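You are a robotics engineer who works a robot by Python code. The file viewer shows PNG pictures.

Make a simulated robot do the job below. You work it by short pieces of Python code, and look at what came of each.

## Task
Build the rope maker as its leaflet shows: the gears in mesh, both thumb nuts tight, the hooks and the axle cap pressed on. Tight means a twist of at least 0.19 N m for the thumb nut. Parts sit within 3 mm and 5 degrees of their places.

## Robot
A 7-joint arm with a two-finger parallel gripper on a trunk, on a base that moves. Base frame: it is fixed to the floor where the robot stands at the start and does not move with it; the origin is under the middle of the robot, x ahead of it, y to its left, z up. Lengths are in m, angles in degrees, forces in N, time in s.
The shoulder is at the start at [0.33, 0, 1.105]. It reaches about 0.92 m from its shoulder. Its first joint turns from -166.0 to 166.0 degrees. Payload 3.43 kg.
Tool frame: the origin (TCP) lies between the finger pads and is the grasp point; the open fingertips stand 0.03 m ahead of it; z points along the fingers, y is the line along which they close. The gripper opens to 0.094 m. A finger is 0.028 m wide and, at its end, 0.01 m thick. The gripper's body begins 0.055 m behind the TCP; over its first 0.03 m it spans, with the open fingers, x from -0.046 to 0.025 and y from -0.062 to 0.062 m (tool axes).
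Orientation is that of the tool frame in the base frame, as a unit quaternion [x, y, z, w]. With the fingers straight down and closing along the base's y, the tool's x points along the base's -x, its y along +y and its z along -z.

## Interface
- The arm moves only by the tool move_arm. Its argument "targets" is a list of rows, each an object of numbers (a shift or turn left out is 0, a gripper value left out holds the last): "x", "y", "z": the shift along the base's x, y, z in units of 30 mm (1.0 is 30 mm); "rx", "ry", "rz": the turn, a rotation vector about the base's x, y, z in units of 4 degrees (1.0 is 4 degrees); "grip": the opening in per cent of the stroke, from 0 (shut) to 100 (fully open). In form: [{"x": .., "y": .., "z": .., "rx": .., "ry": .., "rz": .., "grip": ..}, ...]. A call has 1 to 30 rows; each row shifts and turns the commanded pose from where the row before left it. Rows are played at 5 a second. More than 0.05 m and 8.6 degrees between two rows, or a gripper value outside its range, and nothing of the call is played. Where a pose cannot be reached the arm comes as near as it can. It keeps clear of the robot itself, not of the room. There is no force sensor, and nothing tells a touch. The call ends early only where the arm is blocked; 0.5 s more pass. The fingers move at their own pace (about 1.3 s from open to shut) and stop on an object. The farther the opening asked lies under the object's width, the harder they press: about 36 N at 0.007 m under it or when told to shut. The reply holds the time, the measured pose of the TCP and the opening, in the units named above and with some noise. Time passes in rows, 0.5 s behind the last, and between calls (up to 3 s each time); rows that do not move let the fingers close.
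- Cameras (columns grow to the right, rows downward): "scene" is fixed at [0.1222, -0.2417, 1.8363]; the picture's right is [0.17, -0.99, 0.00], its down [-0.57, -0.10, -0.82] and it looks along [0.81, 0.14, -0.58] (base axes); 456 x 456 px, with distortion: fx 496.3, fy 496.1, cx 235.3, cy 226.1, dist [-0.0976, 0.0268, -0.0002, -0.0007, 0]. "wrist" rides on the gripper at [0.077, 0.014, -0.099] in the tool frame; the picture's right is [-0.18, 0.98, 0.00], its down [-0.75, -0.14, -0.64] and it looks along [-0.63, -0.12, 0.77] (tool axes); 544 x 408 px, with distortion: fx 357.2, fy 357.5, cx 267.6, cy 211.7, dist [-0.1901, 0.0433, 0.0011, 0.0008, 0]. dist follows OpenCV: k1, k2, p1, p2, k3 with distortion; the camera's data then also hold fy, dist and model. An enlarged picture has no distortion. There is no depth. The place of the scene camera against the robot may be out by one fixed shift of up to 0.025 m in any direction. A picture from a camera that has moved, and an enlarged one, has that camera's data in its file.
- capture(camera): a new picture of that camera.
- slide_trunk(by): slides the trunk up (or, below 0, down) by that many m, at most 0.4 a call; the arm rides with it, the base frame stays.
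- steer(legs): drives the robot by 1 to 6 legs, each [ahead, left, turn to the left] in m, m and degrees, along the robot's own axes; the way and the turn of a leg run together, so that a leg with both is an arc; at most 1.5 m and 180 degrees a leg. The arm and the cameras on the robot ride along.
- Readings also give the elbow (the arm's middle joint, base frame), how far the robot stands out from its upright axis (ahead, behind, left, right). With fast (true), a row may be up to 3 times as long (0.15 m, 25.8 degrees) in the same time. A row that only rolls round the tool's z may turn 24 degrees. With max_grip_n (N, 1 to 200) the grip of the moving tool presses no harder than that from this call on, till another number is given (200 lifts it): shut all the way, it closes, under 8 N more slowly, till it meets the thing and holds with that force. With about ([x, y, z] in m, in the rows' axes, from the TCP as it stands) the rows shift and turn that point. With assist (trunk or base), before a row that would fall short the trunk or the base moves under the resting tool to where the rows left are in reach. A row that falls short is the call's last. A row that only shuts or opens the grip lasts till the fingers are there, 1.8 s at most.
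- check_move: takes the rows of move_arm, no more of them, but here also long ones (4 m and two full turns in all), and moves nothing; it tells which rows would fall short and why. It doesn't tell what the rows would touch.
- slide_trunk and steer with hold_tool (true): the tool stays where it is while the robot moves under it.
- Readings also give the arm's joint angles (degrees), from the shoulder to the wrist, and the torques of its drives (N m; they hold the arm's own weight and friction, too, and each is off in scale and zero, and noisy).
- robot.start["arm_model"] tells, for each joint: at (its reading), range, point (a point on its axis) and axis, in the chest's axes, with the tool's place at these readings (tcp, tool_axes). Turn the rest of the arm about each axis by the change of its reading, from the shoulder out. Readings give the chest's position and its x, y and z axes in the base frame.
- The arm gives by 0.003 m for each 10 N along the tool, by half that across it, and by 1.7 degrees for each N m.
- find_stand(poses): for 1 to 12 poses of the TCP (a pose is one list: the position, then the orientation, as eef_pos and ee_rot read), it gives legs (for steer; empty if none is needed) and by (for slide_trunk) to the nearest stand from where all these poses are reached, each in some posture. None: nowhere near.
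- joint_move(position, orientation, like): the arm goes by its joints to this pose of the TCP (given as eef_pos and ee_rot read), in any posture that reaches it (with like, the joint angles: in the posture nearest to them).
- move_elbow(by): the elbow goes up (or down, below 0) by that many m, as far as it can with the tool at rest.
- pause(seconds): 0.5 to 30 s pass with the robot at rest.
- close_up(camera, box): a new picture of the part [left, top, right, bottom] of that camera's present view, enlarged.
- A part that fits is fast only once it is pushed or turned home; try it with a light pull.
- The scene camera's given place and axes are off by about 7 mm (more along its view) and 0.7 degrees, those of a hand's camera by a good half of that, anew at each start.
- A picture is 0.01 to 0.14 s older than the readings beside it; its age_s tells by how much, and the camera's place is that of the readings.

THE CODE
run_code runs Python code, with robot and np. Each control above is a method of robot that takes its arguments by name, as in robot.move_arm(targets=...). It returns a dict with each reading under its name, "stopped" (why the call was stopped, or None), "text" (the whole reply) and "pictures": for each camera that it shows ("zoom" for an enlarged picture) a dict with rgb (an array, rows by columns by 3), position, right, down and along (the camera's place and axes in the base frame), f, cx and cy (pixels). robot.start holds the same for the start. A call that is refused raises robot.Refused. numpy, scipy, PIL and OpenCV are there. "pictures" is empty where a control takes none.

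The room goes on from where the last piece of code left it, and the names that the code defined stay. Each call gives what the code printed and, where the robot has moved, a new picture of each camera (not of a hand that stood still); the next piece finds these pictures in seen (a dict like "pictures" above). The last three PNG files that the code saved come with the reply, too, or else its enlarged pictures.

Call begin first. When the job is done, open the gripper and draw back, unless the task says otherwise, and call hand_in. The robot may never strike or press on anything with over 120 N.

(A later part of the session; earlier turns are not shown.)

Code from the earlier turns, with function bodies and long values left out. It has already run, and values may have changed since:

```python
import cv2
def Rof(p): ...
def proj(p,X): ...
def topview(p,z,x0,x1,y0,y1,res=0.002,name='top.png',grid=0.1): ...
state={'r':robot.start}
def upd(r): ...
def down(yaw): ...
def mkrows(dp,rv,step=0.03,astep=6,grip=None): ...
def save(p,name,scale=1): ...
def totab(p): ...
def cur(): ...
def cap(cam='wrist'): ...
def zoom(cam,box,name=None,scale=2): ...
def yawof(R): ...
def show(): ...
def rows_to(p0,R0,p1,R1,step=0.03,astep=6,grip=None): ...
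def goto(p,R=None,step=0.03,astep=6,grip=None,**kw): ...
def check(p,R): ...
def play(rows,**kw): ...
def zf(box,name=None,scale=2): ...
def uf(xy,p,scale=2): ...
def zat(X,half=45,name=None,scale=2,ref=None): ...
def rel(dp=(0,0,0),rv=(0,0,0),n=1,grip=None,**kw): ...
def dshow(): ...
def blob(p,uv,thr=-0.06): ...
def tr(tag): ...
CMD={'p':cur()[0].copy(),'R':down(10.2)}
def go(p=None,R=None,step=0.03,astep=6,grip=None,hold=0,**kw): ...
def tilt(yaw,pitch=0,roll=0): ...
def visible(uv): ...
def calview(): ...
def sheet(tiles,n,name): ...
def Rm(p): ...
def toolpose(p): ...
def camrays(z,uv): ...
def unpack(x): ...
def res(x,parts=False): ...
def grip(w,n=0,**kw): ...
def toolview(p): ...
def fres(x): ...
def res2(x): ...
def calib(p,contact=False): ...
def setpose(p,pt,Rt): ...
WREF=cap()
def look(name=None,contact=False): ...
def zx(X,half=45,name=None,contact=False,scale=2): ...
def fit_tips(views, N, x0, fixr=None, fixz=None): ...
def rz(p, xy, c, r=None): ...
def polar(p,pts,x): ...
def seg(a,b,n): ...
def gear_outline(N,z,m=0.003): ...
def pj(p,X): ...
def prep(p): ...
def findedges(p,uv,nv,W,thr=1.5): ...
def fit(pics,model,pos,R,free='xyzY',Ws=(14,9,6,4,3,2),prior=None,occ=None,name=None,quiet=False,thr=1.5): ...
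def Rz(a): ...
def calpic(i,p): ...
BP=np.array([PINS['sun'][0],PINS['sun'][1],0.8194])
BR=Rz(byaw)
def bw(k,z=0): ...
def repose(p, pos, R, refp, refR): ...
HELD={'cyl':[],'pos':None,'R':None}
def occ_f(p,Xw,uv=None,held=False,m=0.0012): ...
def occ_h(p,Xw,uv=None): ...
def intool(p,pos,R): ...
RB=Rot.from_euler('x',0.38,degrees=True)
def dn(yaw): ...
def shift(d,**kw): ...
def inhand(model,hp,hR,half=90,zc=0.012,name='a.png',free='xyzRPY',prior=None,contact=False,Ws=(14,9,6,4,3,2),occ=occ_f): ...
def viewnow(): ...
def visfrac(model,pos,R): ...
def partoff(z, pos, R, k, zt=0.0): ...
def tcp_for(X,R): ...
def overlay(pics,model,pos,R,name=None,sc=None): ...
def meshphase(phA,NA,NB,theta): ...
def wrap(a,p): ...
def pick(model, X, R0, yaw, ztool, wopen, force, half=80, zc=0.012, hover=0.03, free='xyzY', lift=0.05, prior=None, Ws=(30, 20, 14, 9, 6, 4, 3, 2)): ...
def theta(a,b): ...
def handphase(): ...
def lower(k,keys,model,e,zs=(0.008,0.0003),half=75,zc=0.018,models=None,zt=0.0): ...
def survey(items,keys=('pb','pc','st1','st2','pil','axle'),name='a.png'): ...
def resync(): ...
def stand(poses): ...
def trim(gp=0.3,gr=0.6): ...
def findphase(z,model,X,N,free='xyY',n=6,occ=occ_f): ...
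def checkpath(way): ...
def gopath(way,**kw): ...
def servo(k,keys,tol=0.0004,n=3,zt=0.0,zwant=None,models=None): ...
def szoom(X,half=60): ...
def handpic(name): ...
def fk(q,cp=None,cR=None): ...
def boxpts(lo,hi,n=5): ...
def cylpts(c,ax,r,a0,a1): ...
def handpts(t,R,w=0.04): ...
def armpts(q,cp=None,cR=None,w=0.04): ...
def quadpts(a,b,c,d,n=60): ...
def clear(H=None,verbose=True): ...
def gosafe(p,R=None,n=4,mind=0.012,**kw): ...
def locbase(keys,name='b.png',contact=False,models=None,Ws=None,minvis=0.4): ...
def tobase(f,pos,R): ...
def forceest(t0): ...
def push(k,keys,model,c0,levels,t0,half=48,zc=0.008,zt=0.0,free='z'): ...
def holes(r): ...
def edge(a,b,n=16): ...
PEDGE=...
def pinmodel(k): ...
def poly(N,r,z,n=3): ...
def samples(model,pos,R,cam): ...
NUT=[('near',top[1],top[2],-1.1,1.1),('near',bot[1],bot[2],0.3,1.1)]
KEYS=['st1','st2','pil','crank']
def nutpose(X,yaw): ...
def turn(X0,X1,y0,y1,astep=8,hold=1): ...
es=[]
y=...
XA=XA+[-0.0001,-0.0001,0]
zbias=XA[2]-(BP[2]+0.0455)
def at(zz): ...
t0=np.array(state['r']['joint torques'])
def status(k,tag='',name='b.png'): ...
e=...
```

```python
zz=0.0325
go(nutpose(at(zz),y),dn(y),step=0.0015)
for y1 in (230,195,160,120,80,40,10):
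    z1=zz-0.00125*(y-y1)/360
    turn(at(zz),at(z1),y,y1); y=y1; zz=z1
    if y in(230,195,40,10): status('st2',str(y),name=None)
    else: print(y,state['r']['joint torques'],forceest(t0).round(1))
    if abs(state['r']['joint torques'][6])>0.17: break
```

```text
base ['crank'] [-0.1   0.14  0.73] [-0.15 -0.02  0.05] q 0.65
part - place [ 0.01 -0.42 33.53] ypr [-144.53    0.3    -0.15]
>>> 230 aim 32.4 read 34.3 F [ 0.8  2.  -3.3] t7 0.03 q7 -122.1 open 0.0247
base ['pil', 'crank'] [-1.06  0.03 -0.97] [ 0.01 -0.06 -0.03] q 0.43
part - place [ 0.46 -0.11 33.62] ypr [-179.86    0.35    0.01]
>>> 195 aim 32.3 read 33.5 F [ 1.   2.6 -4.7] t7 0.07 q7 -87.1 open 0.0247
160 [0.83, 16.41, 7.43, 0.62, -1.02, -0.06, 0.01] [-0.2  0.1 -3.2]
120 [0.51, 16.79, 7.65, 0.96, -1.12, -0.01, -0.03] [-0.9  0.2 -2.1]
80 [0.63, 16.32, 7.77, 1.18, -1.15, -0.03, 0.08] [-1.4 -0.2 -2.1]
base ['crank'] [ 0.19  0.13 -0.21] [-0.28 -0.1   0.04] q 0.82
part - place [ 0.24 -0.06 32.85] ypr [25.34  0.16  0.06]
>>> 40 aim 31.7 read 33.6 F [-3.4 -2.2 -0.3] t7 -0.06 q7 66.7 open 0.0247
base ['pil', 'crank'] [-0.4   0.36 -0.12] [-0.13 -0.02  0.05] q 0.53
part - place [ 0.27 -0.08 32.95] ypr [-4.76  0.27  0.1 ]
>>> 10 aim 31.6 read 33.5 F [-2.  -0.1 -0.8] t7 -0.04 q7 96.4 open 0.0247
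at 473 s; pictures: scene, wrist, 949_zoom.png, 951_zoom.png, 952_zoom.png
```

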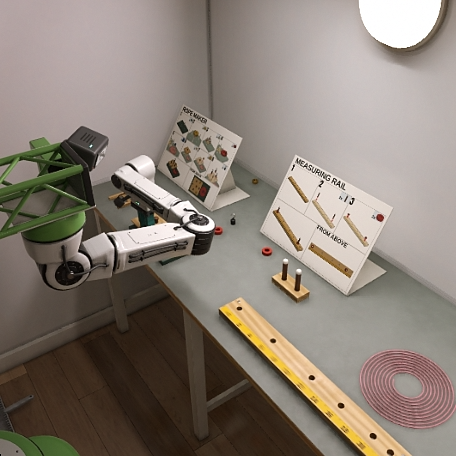

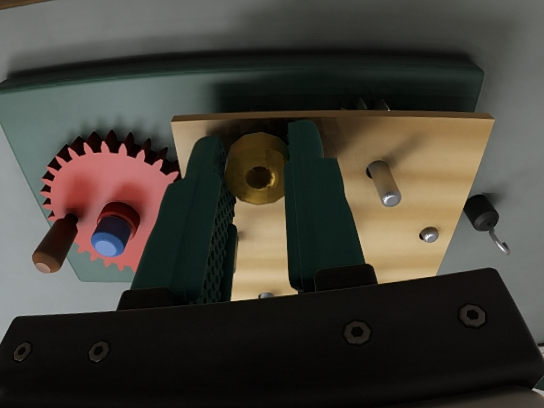

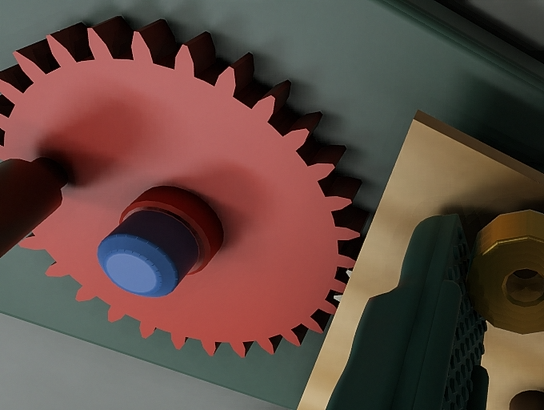

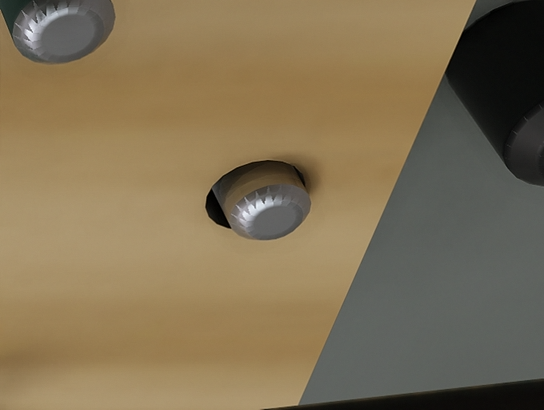

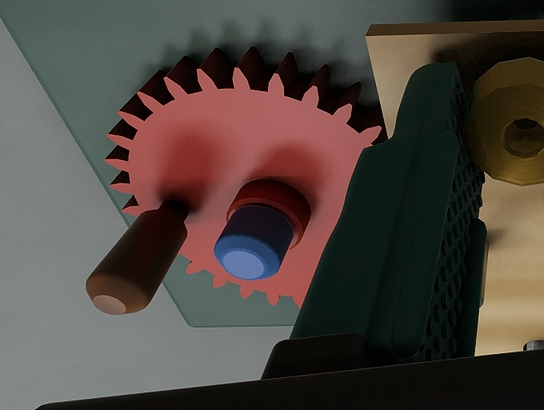

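```python
def t7(n=1):
    v=[state['r']['joint torques'][6]]
    for i in range(n-1):
        upd(robot.pause(seconds=0.5)); v.append(state['r']['joint torques'][6])
    return float(np.mean(v))
def stroke(y,yend,zz,chunk=30,lim=0.15,pitch=0.00125):
    while y>yend+0.01:
        y1=max(yend,y-chunk); z1=zz-pitch*(y-y1)/360
        if not turn(at(zz),at(z1),y,y1,hold=0): return y1,z1,True
        y,zz=y1,z1; t=t7()
        print('y %d t7 %.2f Fz %.1f open %.4f'%(y,t,forceest(t0)[2],state['r']['opening']),end=' | ')
        if abs(t)>lim:
            t=t7(4); print('mean',round(t,3))
            if abs(t)>lim*0.8: return y,zz,True
    print(); return y,zz,False
def rewind(y,ynew,zz,force,pre=0.0012):
    go(nutpose(at(zz+pre),y),dn(y),step=0.002); grip(0.036,1)
    turn(at(zz+pre),at(zz+pre),y,ynew,hold=1)
    grip(0,3,max_grip_n=force); print('opening',state['r']['opening'])
    go(nutpose(at(zz),ynew),dn(ynew),step=0.002); return ynew
y,zz,hit=stroke(y,-50,zz)
if not hit:
    y=rewind(y,250,zz,14); status('st2','regrip',name=None); inhand(NUT,HELD['pos'],HELD['R'],half=55,zc=0.01,free='xyY',contact=True)
    y,zz,hit=stroke(y,10,zz); status('st2',name='b.png')
```

```text
y -20 t7 0.10 Fz -1.1 open 0.0247 | y -50 t7 -0.04 Fz -1.4 open 0.0247 | 
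opening 0.0254
base ['st1', 'crank'] [ 0.89 -0.03 -0.16] [-0.12  0.02 -0.25] q 0.44
part - place [-0.15  0.02 34.03] ypr [-124.66    0.22    0.49]
>>> regrip aim 31.4 read 34.0 F [ 1.5  3.3 -5.9] t7 -0.03 q7 -141.6 open 0.0254
fit [ 780.42 1223.53  853.41] ypr [-123.97    0.24    0.24] inl 45/67 rms 0.58
in hand [ 1.11  0.29 32.  ] [-14.1    0.22  -0.03] open 0.0254
y 220 t7 0.06 Fz -5.3 open 0.0254 | y 190 t7 0.03 Fz -4.7 open 0.0254 | y 160 t7 0.02 Fz -5.0 open 0.0254 | y 130 t7 0.01 Fz -5.0 open 0.0254 | y 100 t7 0.01 Fz -5.2 open 0.0254 | y 70 t7 0.08 Fz -2.5 open 0.0254 | y 40 t7 0.08 Fz -2.7 open 0.0254 | y 10 t7 0.07 Fz -3.8 open 0.0254 | 
base ['pil', 'crank'] [ 0.14 -1.01 -0.34] [-0.1  -0.02 -0.19] q 0.50
part - place [-0.05  0.2  33.84] ypr [-5.13  0.56  0.32]
>>>  aim 30.6 read 33.6 F [ 0.4  1.5 -3.8] t7 0.07 q7 97.9 open 0.0254
at 497 s; pictures: scene, wrist, a.png, b.png
```

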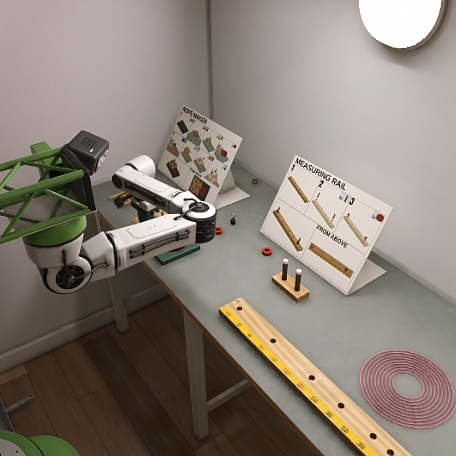

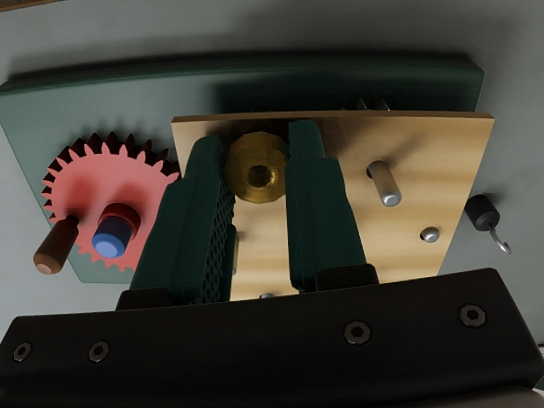

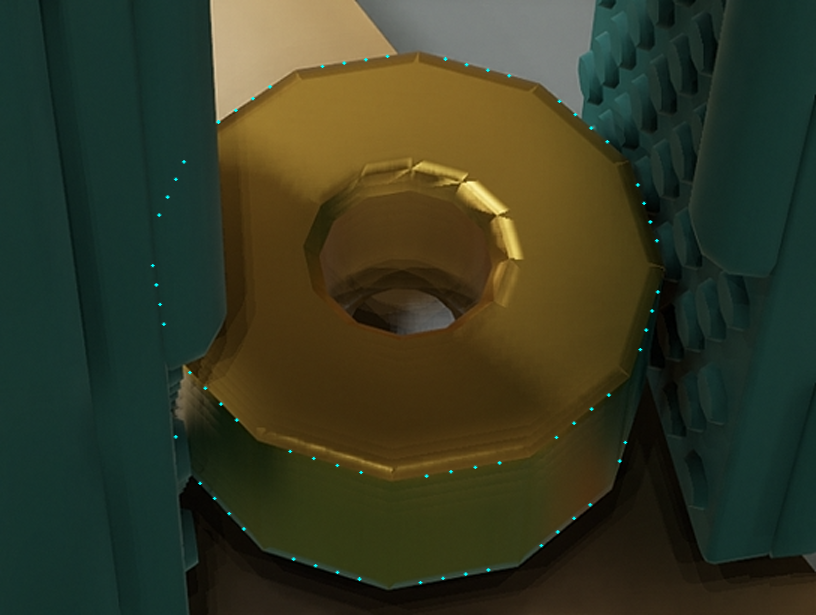

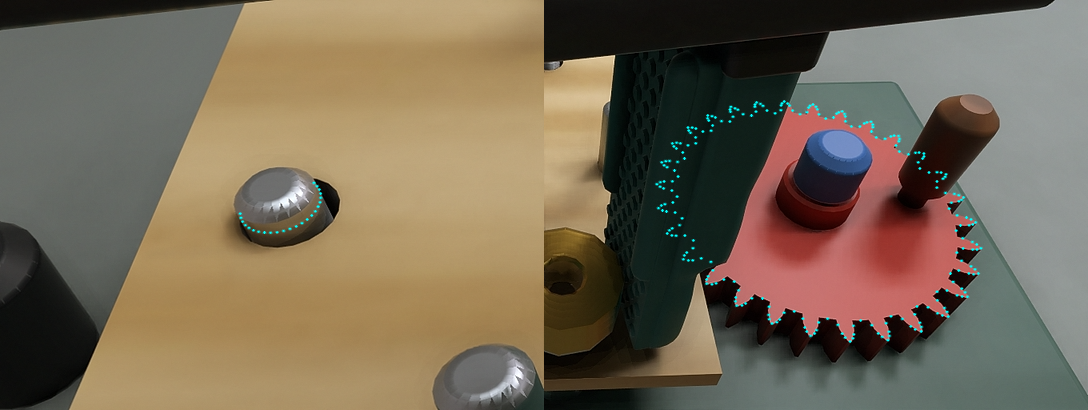

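```python
go(nutpose(at(0.033),y),dn(y),step=0.002); grip(0.04,1)
NP=HELD['pos'].copy(); HELD['pos']=None
shift([0,0,0.04],step=0.01)
def lowlook(k,name='a.png',yaw=10,pitch=30,dist=0.03):
    X=bw(k,0.038); R=tilt(yaw,pitch); T=X-R.apply([0,0,0.03+dist])+[0,0,0.012]
    if gopath([(T,R)],grip=100):
        shift([0,0,0],hold=4); show(); return zx(X,50,name)
z=lowlook('st2')
```

```text
2 every row is in reach
t 502.3 tcp [0.7496 1.2176 0.9223] ypr [  9.7  -29.79   0.86] open 0.0937 q [3.3, 89.2, -98.0, 132.3, 57.6, -98.8, 118.8] elb [0.784 0.881 1.106] chest [0.414 0.866 1.116]
at 502 s; pictures: scene, wrist, a.png
```

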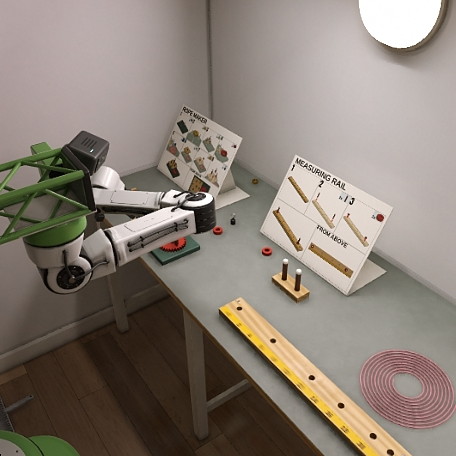

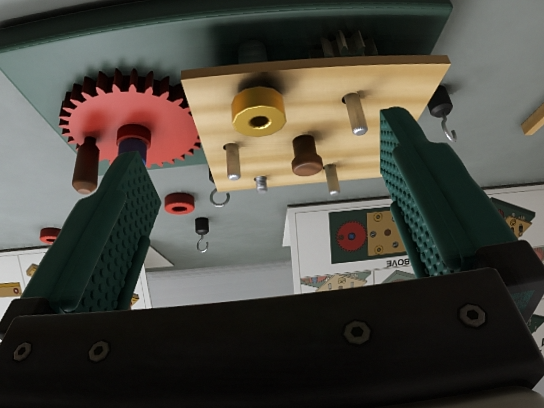

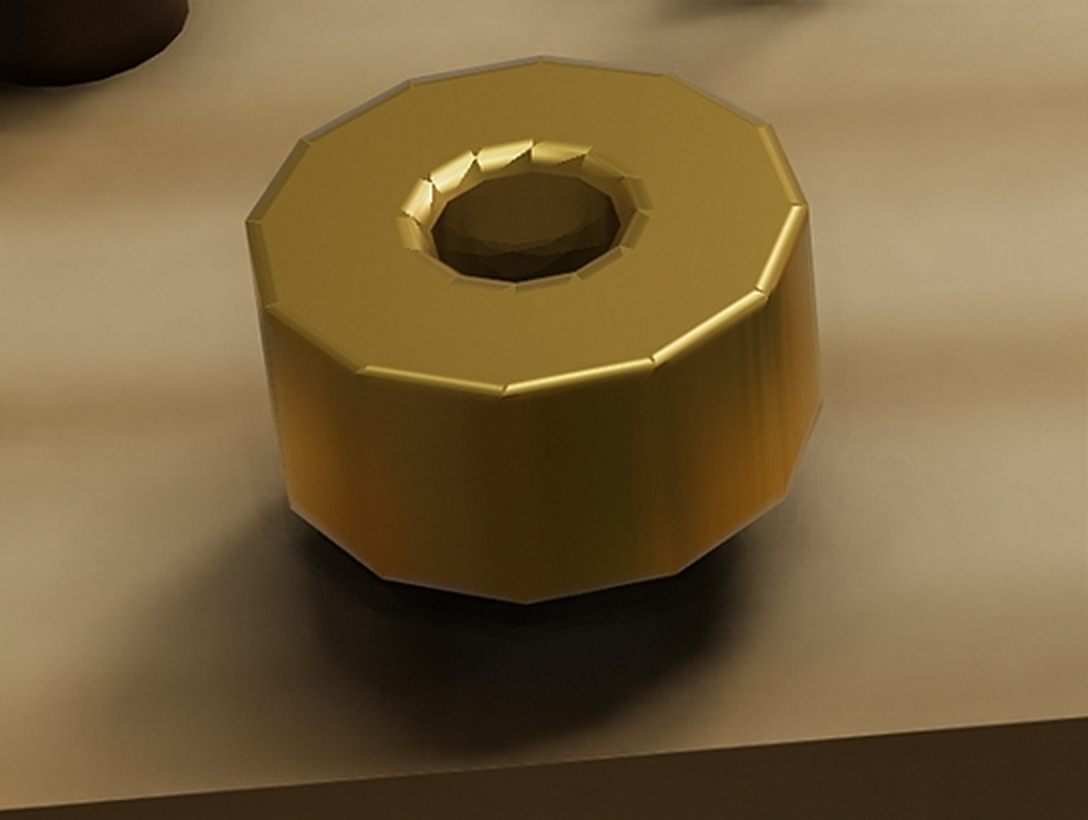

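```python
L=locbase(['st1','crank'],minvis=0.3,name='b.png')
zr=repose(z,L[1],L[2],BP,BR)
n3=[(541,55),(672,73),(770,124),(809,205),(767,296),(656,364),(504,397),(357,376),(266,311),(246,222),(303,139),(410,79)]
xx=fit_tips([(zr,n3,None)],12,[0.779,1.222,0.867,0.013,0.],fixr=0.013); print(xx[:3]-bw('st2'))
Xn,Rn=fit(zr,NUT,bw('st2',xx[2]-BP[2]-0.0152),Rz(np.degrees(xx[4])),free='yzY',name='a.png',Ws=(30,20,12,6,3,2)); print('nut foot',(Xn-bw('st2'))*1000)
zp=repose(zx(bw('sun',0.03),170),L[1],L[2],BP,BR)
Xp,Rp=fit(zp,PEDGE,bw('sun',0.030),BR,free='xyzY',occ=occ_f,name='c.png',Ws=(6,4,3,2)); print((Xp-BP)*1000)
```

```text
base ['st1', 'crank'] [ 1.62  0.38 -0.89] [-0.18 -0.06 -0.04] q 0.83
[0.7796 1.2229 0.867  0.013 ] -4.466492631872226 rms 0.6811487552702564
[ 0.0002 -0.0001  0.0476]
fit [ 779.41 1223.14  851.75] ypr [-3.56  0.    0.  ] inl 44/67 rms 0.61
nut foot [ 0.      0.0786 32.3545]
fit [ 826.55 1251.22  850.13] ypr [-88.81   0.     0.  ] inl 51/64 rms 0.26
[-0.837  -0.7339 30.7256]
at 502 s; pictures: b.png, a.png, c.png
```

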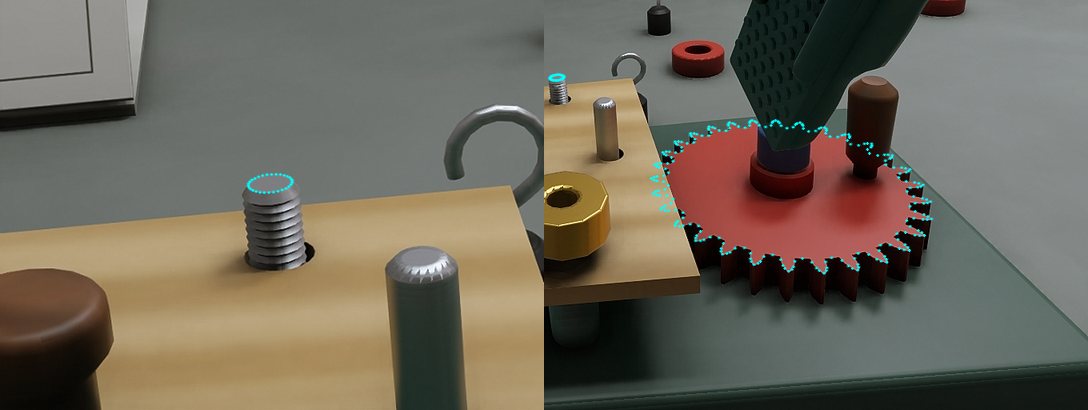

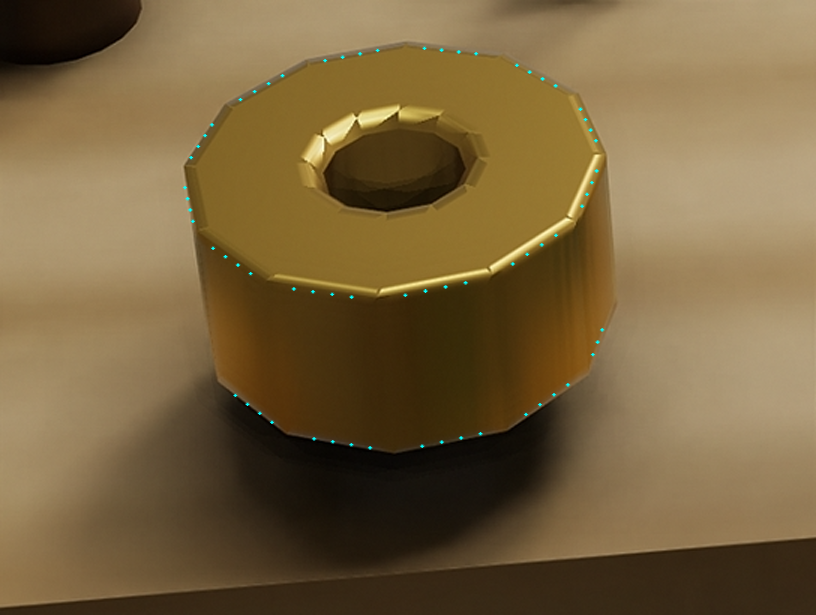

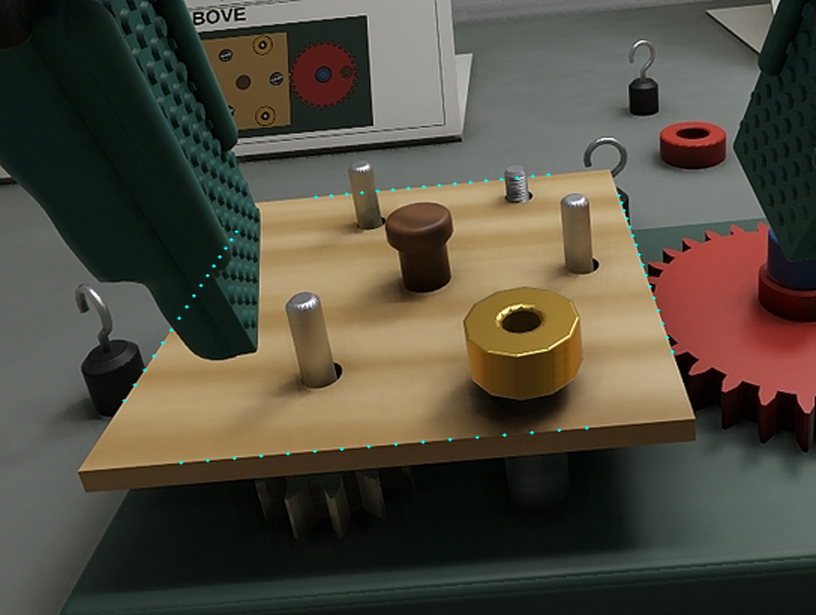

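```python
HELD['pos']=np.array([0.0005,0.0001,0.032]); y=250.8
gopath([(nutpose(at(0.075),10),dn(10))],grip=38); turn(at(0.075),at(0.075),10,y); trim(0,0.5)
go(nutpose(at(0.0323),y),dn(y),step=0.006,hold=2); t0=np.array(state['r']['joint torques'])
KEYS=['st1','crank']
grip(0,3,max_grip_n=14); status('st2','gripped',name=None)
go(nutpose(at(0.0345),y),dn(y),step=0.002,hold=2); status('st2','pull',name=None)
zz=0.031; go(nutpose(at(zz),y),dn(y),step=0.002,hold=1); status('st2','push',name=None)
y,zz,hit=stroke(y,10.8,zz); status('st2',name=None)
if not hit: y,zz,hit=stroke(y,-49.2,zz)
inhand(NUT,HELD['pos'],HELD['R'],half=55,zc=0.01,free='xyY',contact=True);
```

```text
2 every row is in reach
base ['st1', 'crank'] [-0.37 -0.56  0.17] [-0.2   0.03 -0.1 ] q 0.43
part - place [-0.17 -0.07 34.99] ypr [-123.83    0.56    0.23]
>>> gripped aim 32.3 read 34.4 F [-1.6  2.  -0.9] t7 0.04 q7 -142.7 open 0.0249
base ['st1', 'crank'] [-0.29 -0.56  0.17] [-0.19  0.03 -0.1 ] q 0.44
part - place [-0.18 -0.06 35.02] ypr [-123.85    0.54    0.25]
>>> pull aim 34.5 read 34.4 F [-1.6  3.3  2.3] t7 0.04 q7 -142.6 open 0.0249
base ['st1', 'crank'] [-0.43 -0.52  0.39] [-0.17  0.04 -0.07] q 0.44
part - place [-0.11 -0.11 34.88] ypr [-123.89    0.55    0.23]
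>>> push aim 31.0 read 34.4 F [-1.6  2.5 -4.1] t7 -0.1 q7 -142.7 open 0.0249
y 220 t7 0.04 Fz -4.7 open 0.0249 | y 190 t7 0.00 Fz -3.4 open 0.0249 | y 160 t7 0.05 Fz -4.4 open 0.0249 | y 130 t7 0.02 Fz -3.4 open 0.0249 | y 100 t7 -0.01 Fz -4.6 open 0.0249 | y 70 t7 0.02 Fz -3.9 open 0.0249 | y 40 t7 0.02 Fz -6.1 open 0.0249 | y 10 t7 0.01 Fz -1.1 open 0.0249 | 
base ['crank'] [ 0.02 -0.01  0.6 ] [-0.13 -0.04  0.02] q 0.50
part - place [ 0.17 -0.17 33.48] ypr [-4.22  0.18  0.02]
>>>  aim 30.2 read 33.6 F [-2.9  1.4 -1.1] t7 0.01 q7 96.6 open 0.0249
y -19 t7 -0.04 Fz 0.0 open 0.0249 | y -49 t7 -0.02 Fz -1.8 open 0.0249 | 
fit [ 778.62 1224.3   853.46] ypr [-67.64   0.05   0.06] inl 27/67 rms 0.64
in hand [ 1.86  0.52 32.  ] [-18.24   0.21  -0.04] open 0.0249
at 528 s; pictures: scene, wrist, a.png
```

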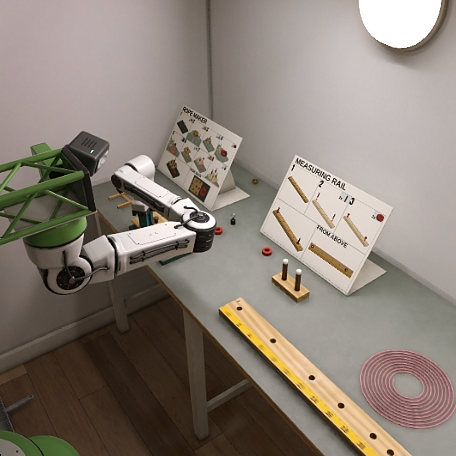

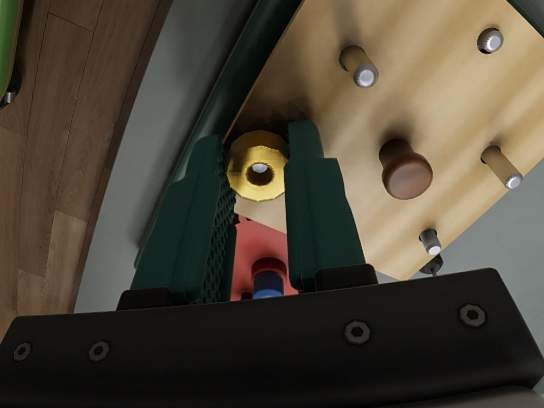

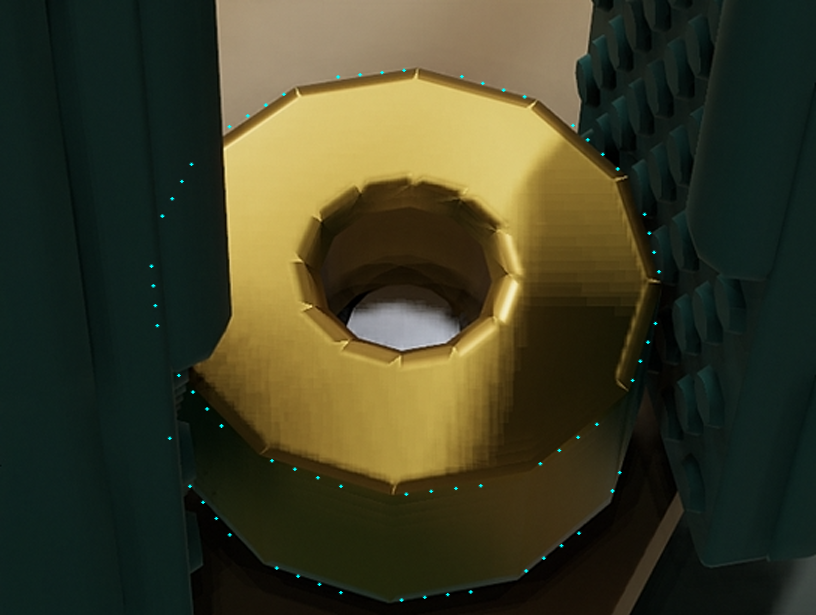

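```python
zz=0.0285
y=rewind(y,250.8,zz,14,pre=0.001); t0=np.array(state['r']['joint torques']); status('st2','regrip',name=None)
y,zz,hit=stroke(y,-49.2,zz,chunk=15); print(y,hit)
inhand(NUT,HELD['pos']+[0,0,0.001],HELD['R'],half=55,zc=0.01,free='xyY',contact=True);
```

```text
opening 0.0252
base ['st1', 'crank'] [-0.05 -0.65  0.54] [-0.24  0.03 -0.12] q 0.43
part - place [-0.25 -0.31 32.55] ypr [-124.12    0.08    0.34]
>>> regrip aim 28.5 read 30.6 F [0. 0. 0.] t7 -0.03 q7 -142.2 open 0.0252
y 235 t7 -0.01 Fz 0.7 open 0.0252 | y 220 t7 -0.03 Fz 0.1 open 0.0252 | y 205 t7 0.05 Fz 0.5 open 0.0252 | y 190 t7 0.00 Fz -0.0 open 0.0252 | y 175 t7 -0.01 Fz -0.9 open 0.0252 | y 160 t7 -0.04 Fz 1.0 open 0.0252 | y 145 t7 0.07 Fz 0.3 open 0.0252 | y 130 t7 0.02 Fz -0.6 open 0.0252 | y 115 t7 0.09 Fz 0.7 open 0.0252 | y 100 t7 0.06 Fz -0.5 open 0.0252 | y 85 t7 0.05 Fz 0.0 open 0.0252 | y 70 t7 0.03 Fz 0.1 open 0.0252 | y 55 t7 0.05 Fz 0.7 open 0.0252 | y 40 t7 0.11 Fz 0.2 open 0.0252 | y 25 t7 0.07 Fz 0.4 open 0.0252 | y 10 t7 0.00 Fz -0.4 open 0.0252 | y -4 t7 0.06 Fz 1.2 open 0.0252 | y -19 t7 0.02 Fz 2.5 open 0.0252 | y -34 t7 0.06 Fz 0.9 open 0.0252 | y -49 t7 0.01 Fz 2.3 open 0.0252 | 
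-49.19999999999999 False
fit [ 778.92 1224.06  850.9 ] ypr [-65.01   0.16   0.02] inl 24/67 rms 0.54
in hand [ 0.88  0.02 33.  ] [-15.39   0.22  -0.03] open 0.0252
at 555 s; pictures: scene, wrist, a.png
```

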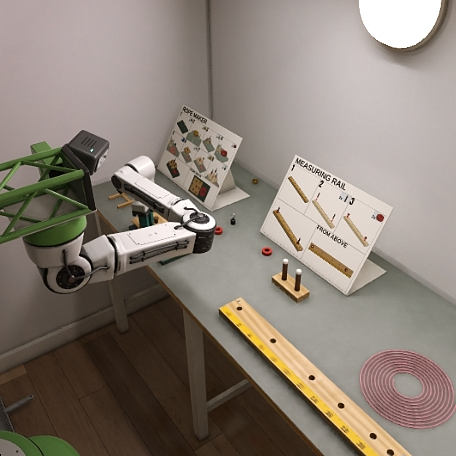

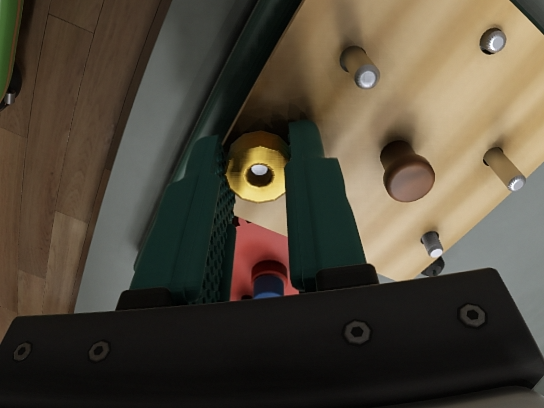

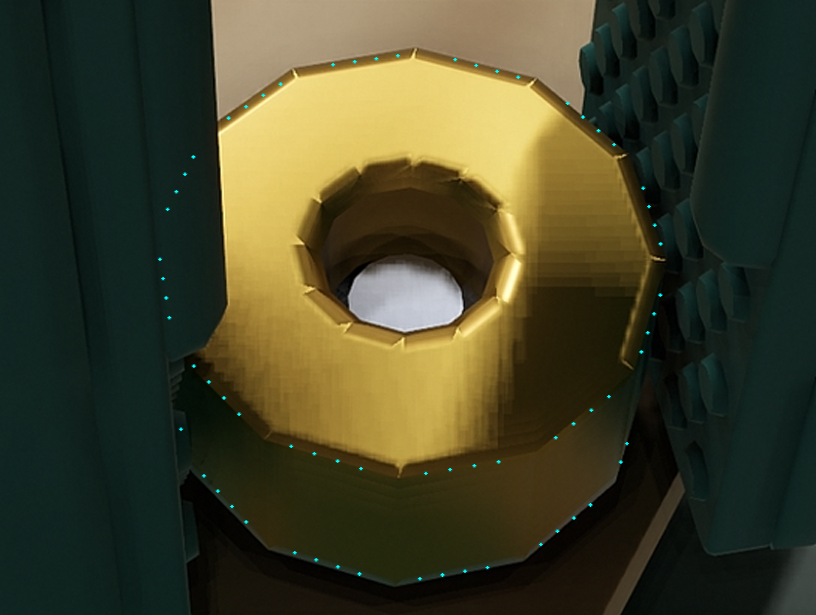

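```python
y=rewind(y,250.8,zz,14,pre=0.001); t0=np.array(state['r']['joint torques']); status('st2','regrip',name=None)
y,zz,hit=stroke(y,-49.2,zz,chunk=12); print(y,hit)
inhand(NUT,HELD['pos']+[0,0,0.001],HELD['R'],half=55,zc=0.01,free='xyY',contact=True); status('st2')
```

```text
opening 0.0248
off by [-1.  -0.9  4.5] 1.1
base ['st1', 'crank'] [-0.7   1.55  0.54] [-0.16  0.04 -0.13] q 0.44
part - place [-0.15 -0.52 32.67] ypr [-124.64    0.07    0.51]
>>> regrip aim 27.5 read 32.4 F [0. 0. 0.] t7 -0.02 q7 -141.6 open 0.0248
y 238 t7 0.00 Fz 1.3 open 0.0248 | y 226 t7 0.01 Fz 0.5 open 0.0248 | y 214 t7 0.09 Fz 1.5 open 0.0248 | y 202 t7 -0.01 Fz 0.8 open 0.0248 | y 190 t7 0.01 Fz 0.8 open 0.0248 | y 178 t7 0.00 Fz 2.9 open 0.0248 | y 166 t7 0.03 Fz 1.0 open 0.0248 | y 154 t7 0.05 Fz 2.8 open 0.0248 | y 142 t7 0.06 Fz 4.4 open 0.0248 | y 130 t7 0.05 Fz 3.1 open 0.0248 | y 118 t7 0.05 Fz 3.5 open 0.0248 | y 106 t7 0.01 Fz 3.5 open 0.0248 | y 94 t7 -0.02 Fz 4.3 open 0.0248 | y 82 t7 0.11 Fz 3.3 open 0.0248 | y 70 t7 0.03 Fz 2.9 open 0.0248 | y 58 t7 0.00 Fz 3.9 open 0.0248 | y 46 t7 -0.06 Fz 4.2 open 0.0248 | y 34 t7 -0.01 Fz 4.3 open 0.0248 | y 22 t7 0.14 Fz 3.9 open 0.0248 | y 10 t7 0.06 Fz 2.2 open 0.0248 | y -1 t7 0.04 Fz 3.9 open 0.0248 | y -13 t7 0.04 Fz 3.4 open 0.0248 | y -25 t7 0.11 Fz 3.5 open 0.0248 | y -37 t7 0.08 Fz 3.6 open 0.0248 | y -49 t7 0.11 Fz 4.1 open 0.0248 | 
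-49.19999999999999 False
fit [ 779.23 1222.77  849.63] ypr [-63.33   0.06  -0.01] inl 33/67 rms 0.27
in hand [ 1.39  0.37 33.  ] [-13.76   0.22  -0.03] open 0.0248
base ['st1'] [ 7077516.38 -3537530.9  -6308515.96] [-0.  0.  0.] q 0.93
part - place [-7077516.18  3537529.76  6308547.19] ypr [-64.47   0.06  -0.01]
>>>  aim 26.4 read 32.6 F [-3.5 -2.4  4.1] t7 0.11 q7 156.9 open 0.0248
at 585 s; pictures: scene, wrist, a.png, b.png
```

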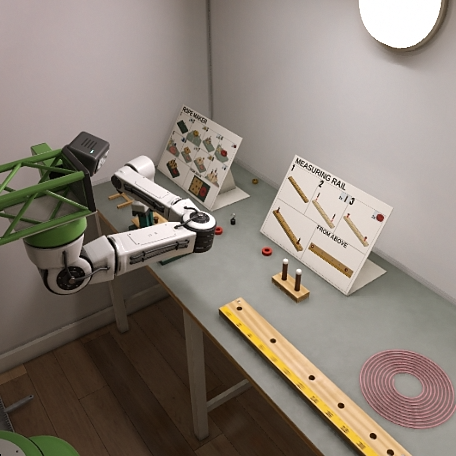

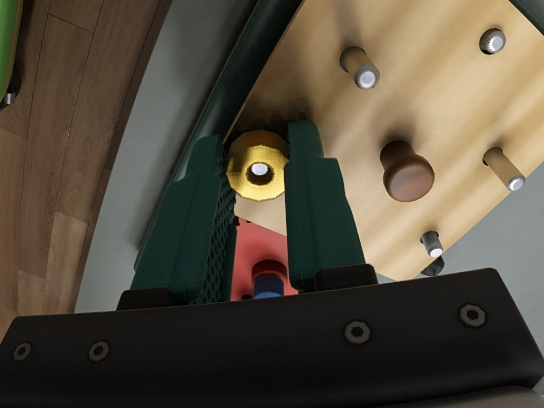

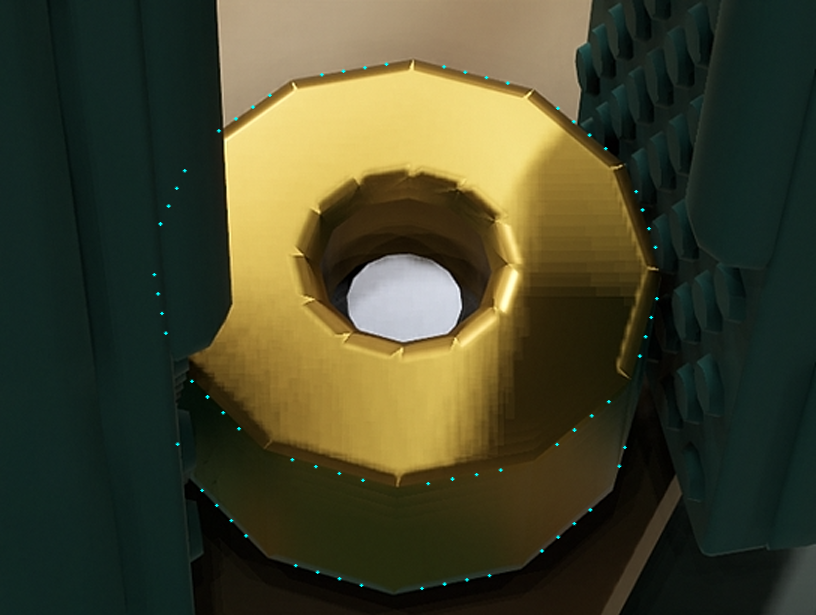

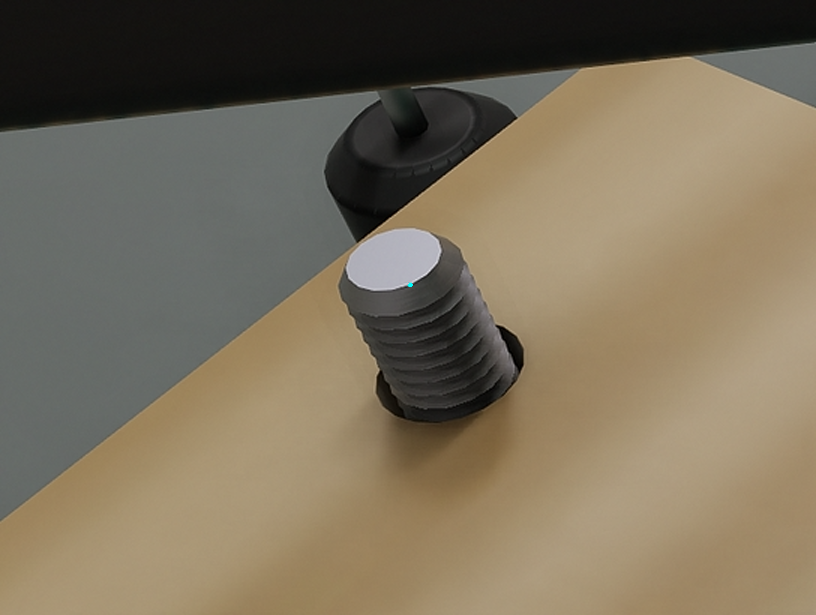

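```python
grip(0.036,1); KEYS=['st1','crank']
def rawturn(d,n=None):
    n=n or int(np.ceil(abs(d)/8)); ok=rel((0,0,0),(0,0,d),n); CMD['R']=Rz(d)*CMD['R']; return ok
rawturn(300); y=250.8; shift([0,0,0],hold=1)
def recentre(k,zfoot,n=2,hx=0.0):
    # with open fingers: put the tool's axis on the stud, the TCP 32.5 mm over the nut's foot
    HELD['pos']=np.array([hx,0.0001,0.0325])
    for i in range(n):
        L=locbase(KEYS,minvis=0.3,contact=True,name=None); e,_=partoff(*L,k)
        if np.abs(e-[0,0,zfoot]).max()>0.007: print('far'); return None
        if i==0: CMD['p']=bw(k)+e+[0,0,0.0325]
        d=np.array([0,0,zfoot])-e
        if np.abs(d).max()<0.0005: break
        shift(d*(1 if i==0 else 0.6),step=0.002,hold=1)
    return e
recentre('st2',0.0298,n=3); trim(0,0.7); go(None,dn(y),hold=1)
print('free',t7(6)); t0=np.array(state['r']['joint torques'])
grip(0,3,max_grip_n=14); print('opening',state['r']['opening'],t7(4))
shift([0,0,-0.002],step=0.002,hold=1)
def tighten(maxdeg,step=6,lim=0.3):
    tot=0; log=[]
    while tot<maxdeg:
        rawturn(-step); tot+=step; t=t7(2); log.append(t)
        print('%d: t7 %.2f open %.4f q7 %.1f'%(tot,t,state['r']['opening'],state['r']['joint angles'][6]),end=' | ')
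        if t>lim or t<-lim: break
    print(); return tot
tot=tighten(60,lim=0.2); y-=tot
inhand(NUT,HELD['pos'],HELD['R'],half=55,zc=0.01,free='xyY',contact=True);
```

```text
off by [-2.9  1.1  4.1] 1.04
base ['st1', 'crank'] [0.8  0.07 1.06] [-0.22  0.06 -0.16] q 0.41
part - place [-0.27  0.1  30.9 ] ypr [-124.47    0.2     0.42]
base ['st1', 'crank'] [ 0.35 -0.24 -0.13] [-0.23  0.05 -0.11] q 0.41
part - place [-0.76 -0.64 30.51] ypr [-124.48    0.29    0.37]
base ['st1', 'crank'] [-0.35  0.79 -0.37] [-0.18  0.06 -0.14] q 0.41
part - place [ 0.49  0.3  29.51] ypr [-124.55    0.23    0.43]
free -0.0066666666666666645
opening 0.0251 -0.007499999999999999
6: t7 0.11 open 0.0251 q7 -136.5 | 12: t7 0.11 open 0.0248 q7 -130.5 | 18: t7 0.15 open 0.0250 q7 -124.5 | 24: t7 0.11 open 0.0250 q7 -118.4 | 30: t7 0.17 open 0.0251 q7 -112.5 | 36: t7 0.15 open 0.0251 q7 -106.6 | 42: t7 0.09 open 0.0252 q7 -100.6 | 48: t7 0.12 open 0.0254 q7 -94.2 | 54: t7 0.14 open 0.0250 q7 -88.3 | 60: t7 0.10 open 0.0250 q7 -82.3 | 
fit [ 779.05 1223.08  847.34] ypr [174.32   0.25  -0.35] inl 25/67 rms 0.54
in hand [-0.98 -0.05 32.5 ] [-16.12   0.23  -0.03] open 0.025
at 614 s; pictures: scene, wrist, a.png
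```

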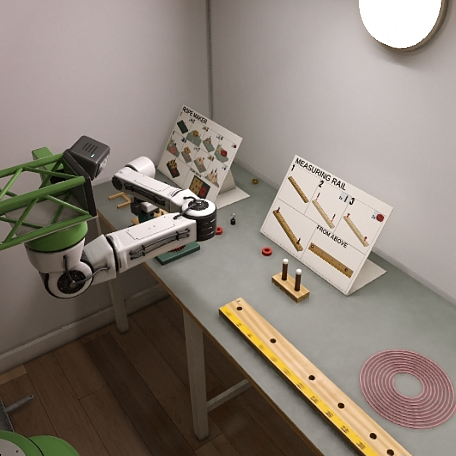

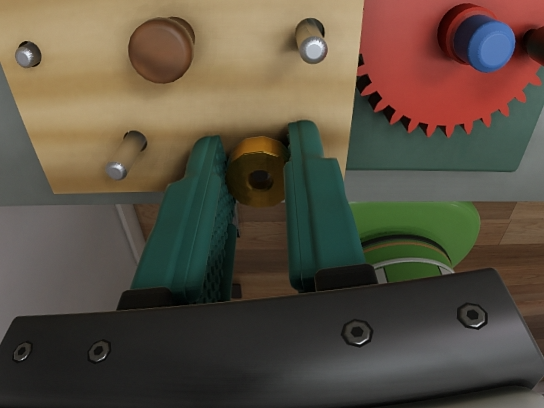

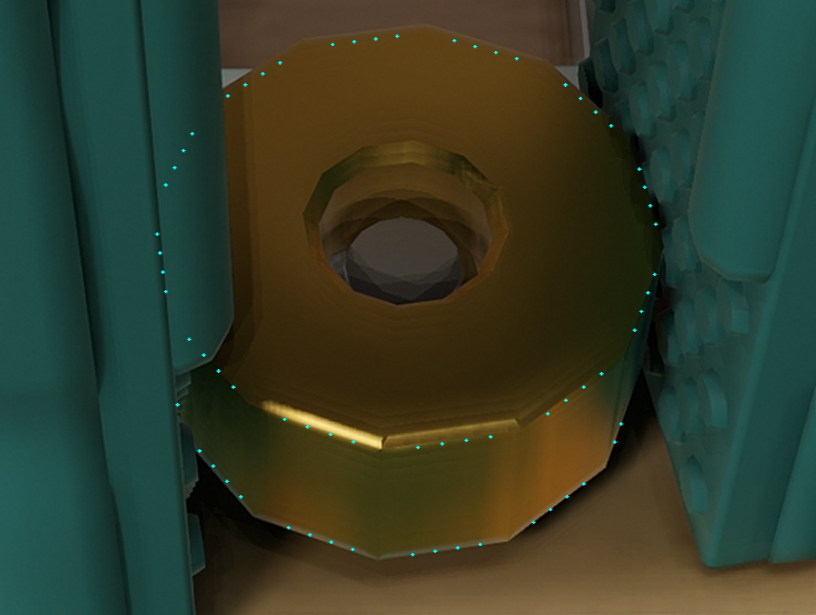

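```python
def nutpic():
    pt,Rt=cur(); u,v=proj(toolview(WREF),[0,0,0.022]); return zoom('wrist',[u-55,v-41,u+55,v+41])['rgb'][::-1,::-1]
def tighten(maxdeg,step=6,lim=0.3,name='a.png'):
    tot=0; tiles=[cv2.resize(nutpic(),(360,270))]
    while tot<maxdeg:
        rawturn(-step); tot+=step; t=t7(4)
        print('%d: t7 %.2f open %.4f q7 %.1f'%(tot,t,state['r']['opening'],state['r']['joint angles'][6]),end=' | ')
        tiles.append(cv2.resize(nutpic(),(360,270)))
        if abs(t)>lim: break
    print(); sheet(tiles[-9:],3,name); return tot
tot=tighten(30,lim=0.25); y-=tot
```

```text
6: t7 0.08 open 0.0250 q7 -76.4 | 12: t7 0.08 open 0.0249 q7 -70.3 | 18: t7 0.10 open 0.0250 q7 -64.5 | 24: t7 0.11 open 0.0251 q7 -58.7 | 30: t7 0.11 open 0.0251 q7 -52.7 |
at 624 s; pictures: scene, wrist, a.png
```

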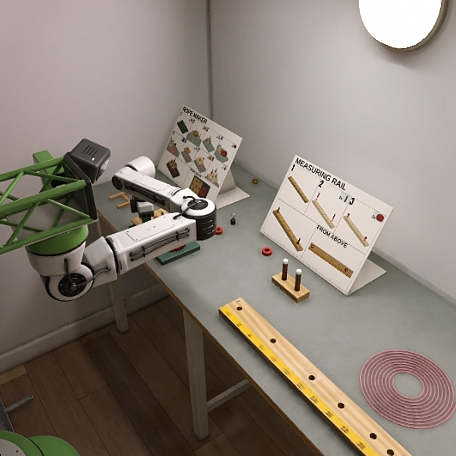

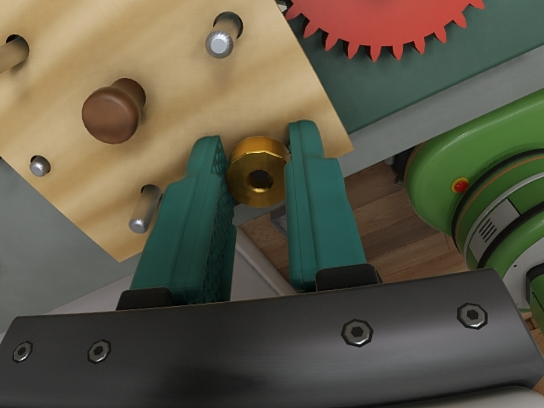

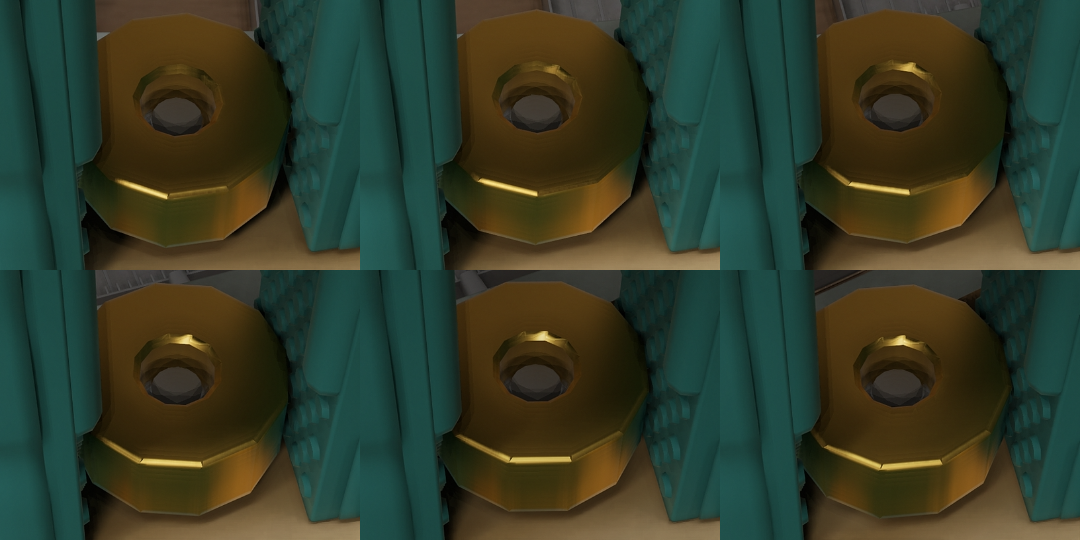

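```python
grip(0,3,max_grip_n=200); print('opening',state['r']['opening'],t7(4))
tot=tighten(48,step=6,lim=0.4); y-=tot
```

```text
opening 0.0248 0.07250000000000001
6: t7 0.12 open 0.0248 q7 -46.5 | 12: t7 0.14 open 0.0248 q7 -40.6 | 18: t7 0.18 open 0.0248 q7 -34.4 | 24: t7 0.11 open 0.0248 q7 -28.3 | 30: t7 0.07 open 0.0248 q7 -22.3 | 36: t7 0.09 open 0.0248 q7 -16.6 | 42: t7 0.08 open 0.0249 q7 -10.4 | 48: t7 0.21 open 0.0244 q7 -4.6 |
at 643 s; pictures: scene, wrist, a.png
```

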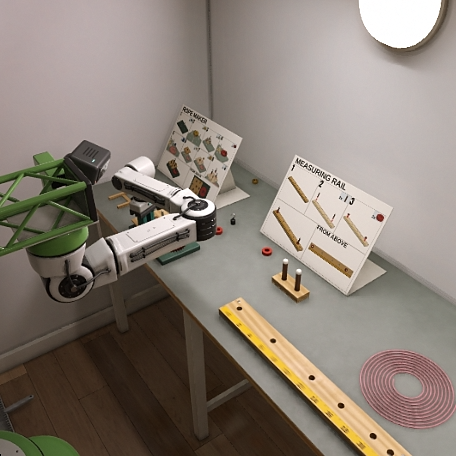

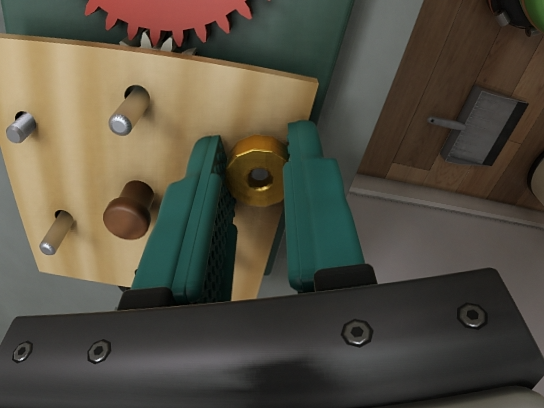

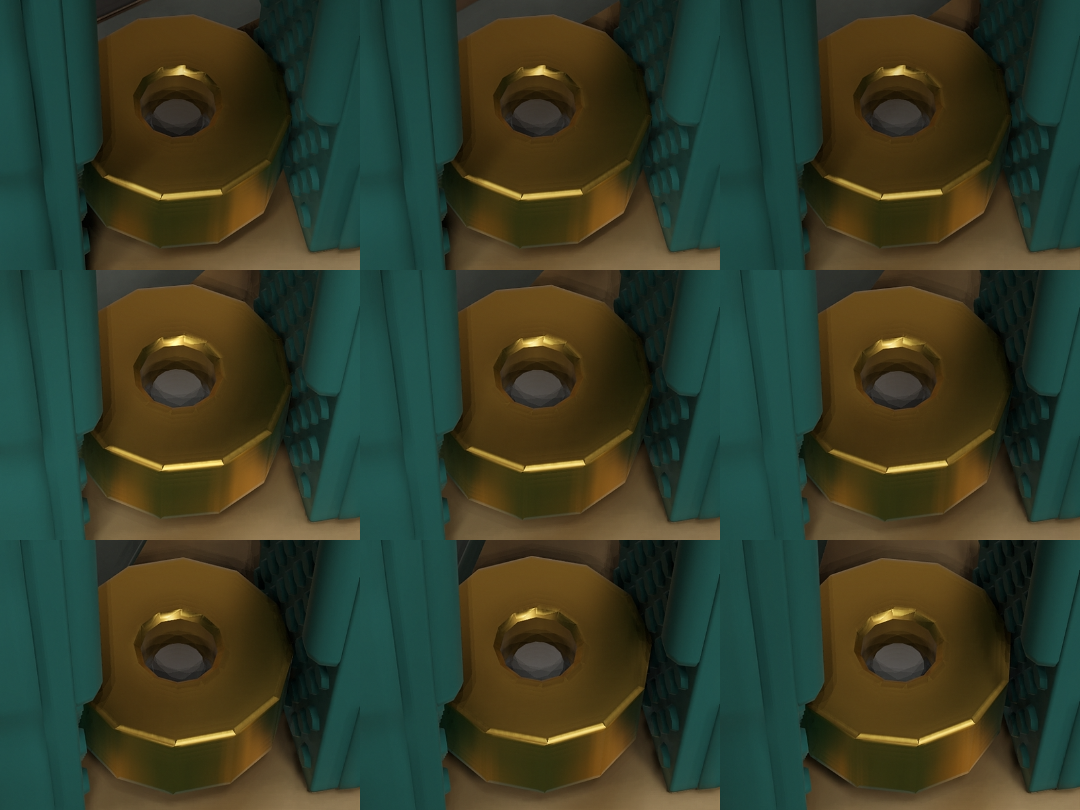

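```python
z=zx(bw('sun',0.03),200,contact=True)
Xp,Rp=fit(z,PEDGE,bw('sun',0.0307)+[-0.0007,-0.0007,0],Rz(-88.75),free='xyzY',occ=occ_f,name='b.png',Ws=(14,9,6,4,3,2)); print((Xp-BP)*1000)
print(t7(8))
tot=tighten(24,step=3,lim=0.36); y-=tot
z=zx(bw('sun',0.03),200,contact=True)
Xp,Rp=fit(z,PEDGE,Xp,Rp,free='xyzY',occ=occ_f,name='c.png',Ws=(14,9,6,4,3,2)); print((Xp-BP)*1000)
```

```text
fit [ 827.77 1251.28  849.3 ] ypr [-89.07   0.     0.  ] inl 41/64 rms 0.25
[ 0.3836 -0.668  29.9027]
0.09875
3: t7 0.19 open 0.0244 q7 -1.7 | 6: t7 0.25 open 0.0244 q7 1.3 | 9: t7 0.22 open 0.0244 q7 4.5 | 12: t7 0.28 open 0.0244 q7 7.0 | 15: t7 0.27 open 0.0244 q7 10.1 | 18: t7 0.18 open 0.0244 q7 13.7 | 21: t7 0.11 open 0.0244 q7 16.6 | 24: t7 0.06 open 0.0244 q7 19.5 | 
numpy/_core/fromnumeric.py:3860: RuntimeWarning: Mean of empty slice.
  return _methods._mean(a, axis=axis, dtype=dtype,
numpy/_core/_methods.py:144: RuntimeWarning: invalid value encountered in scalar divide
  ret = ret.dtype.type(ret / rcount)
fit [1061.55 1159.11  754.4 ] ypr [90.47  0.    0.  ] inl 0/64 rms nan
[234.1594 -92.8449 -64.997 ]
at 663 s; pictures: scene, wrist, b.png, a.png, c.png
```

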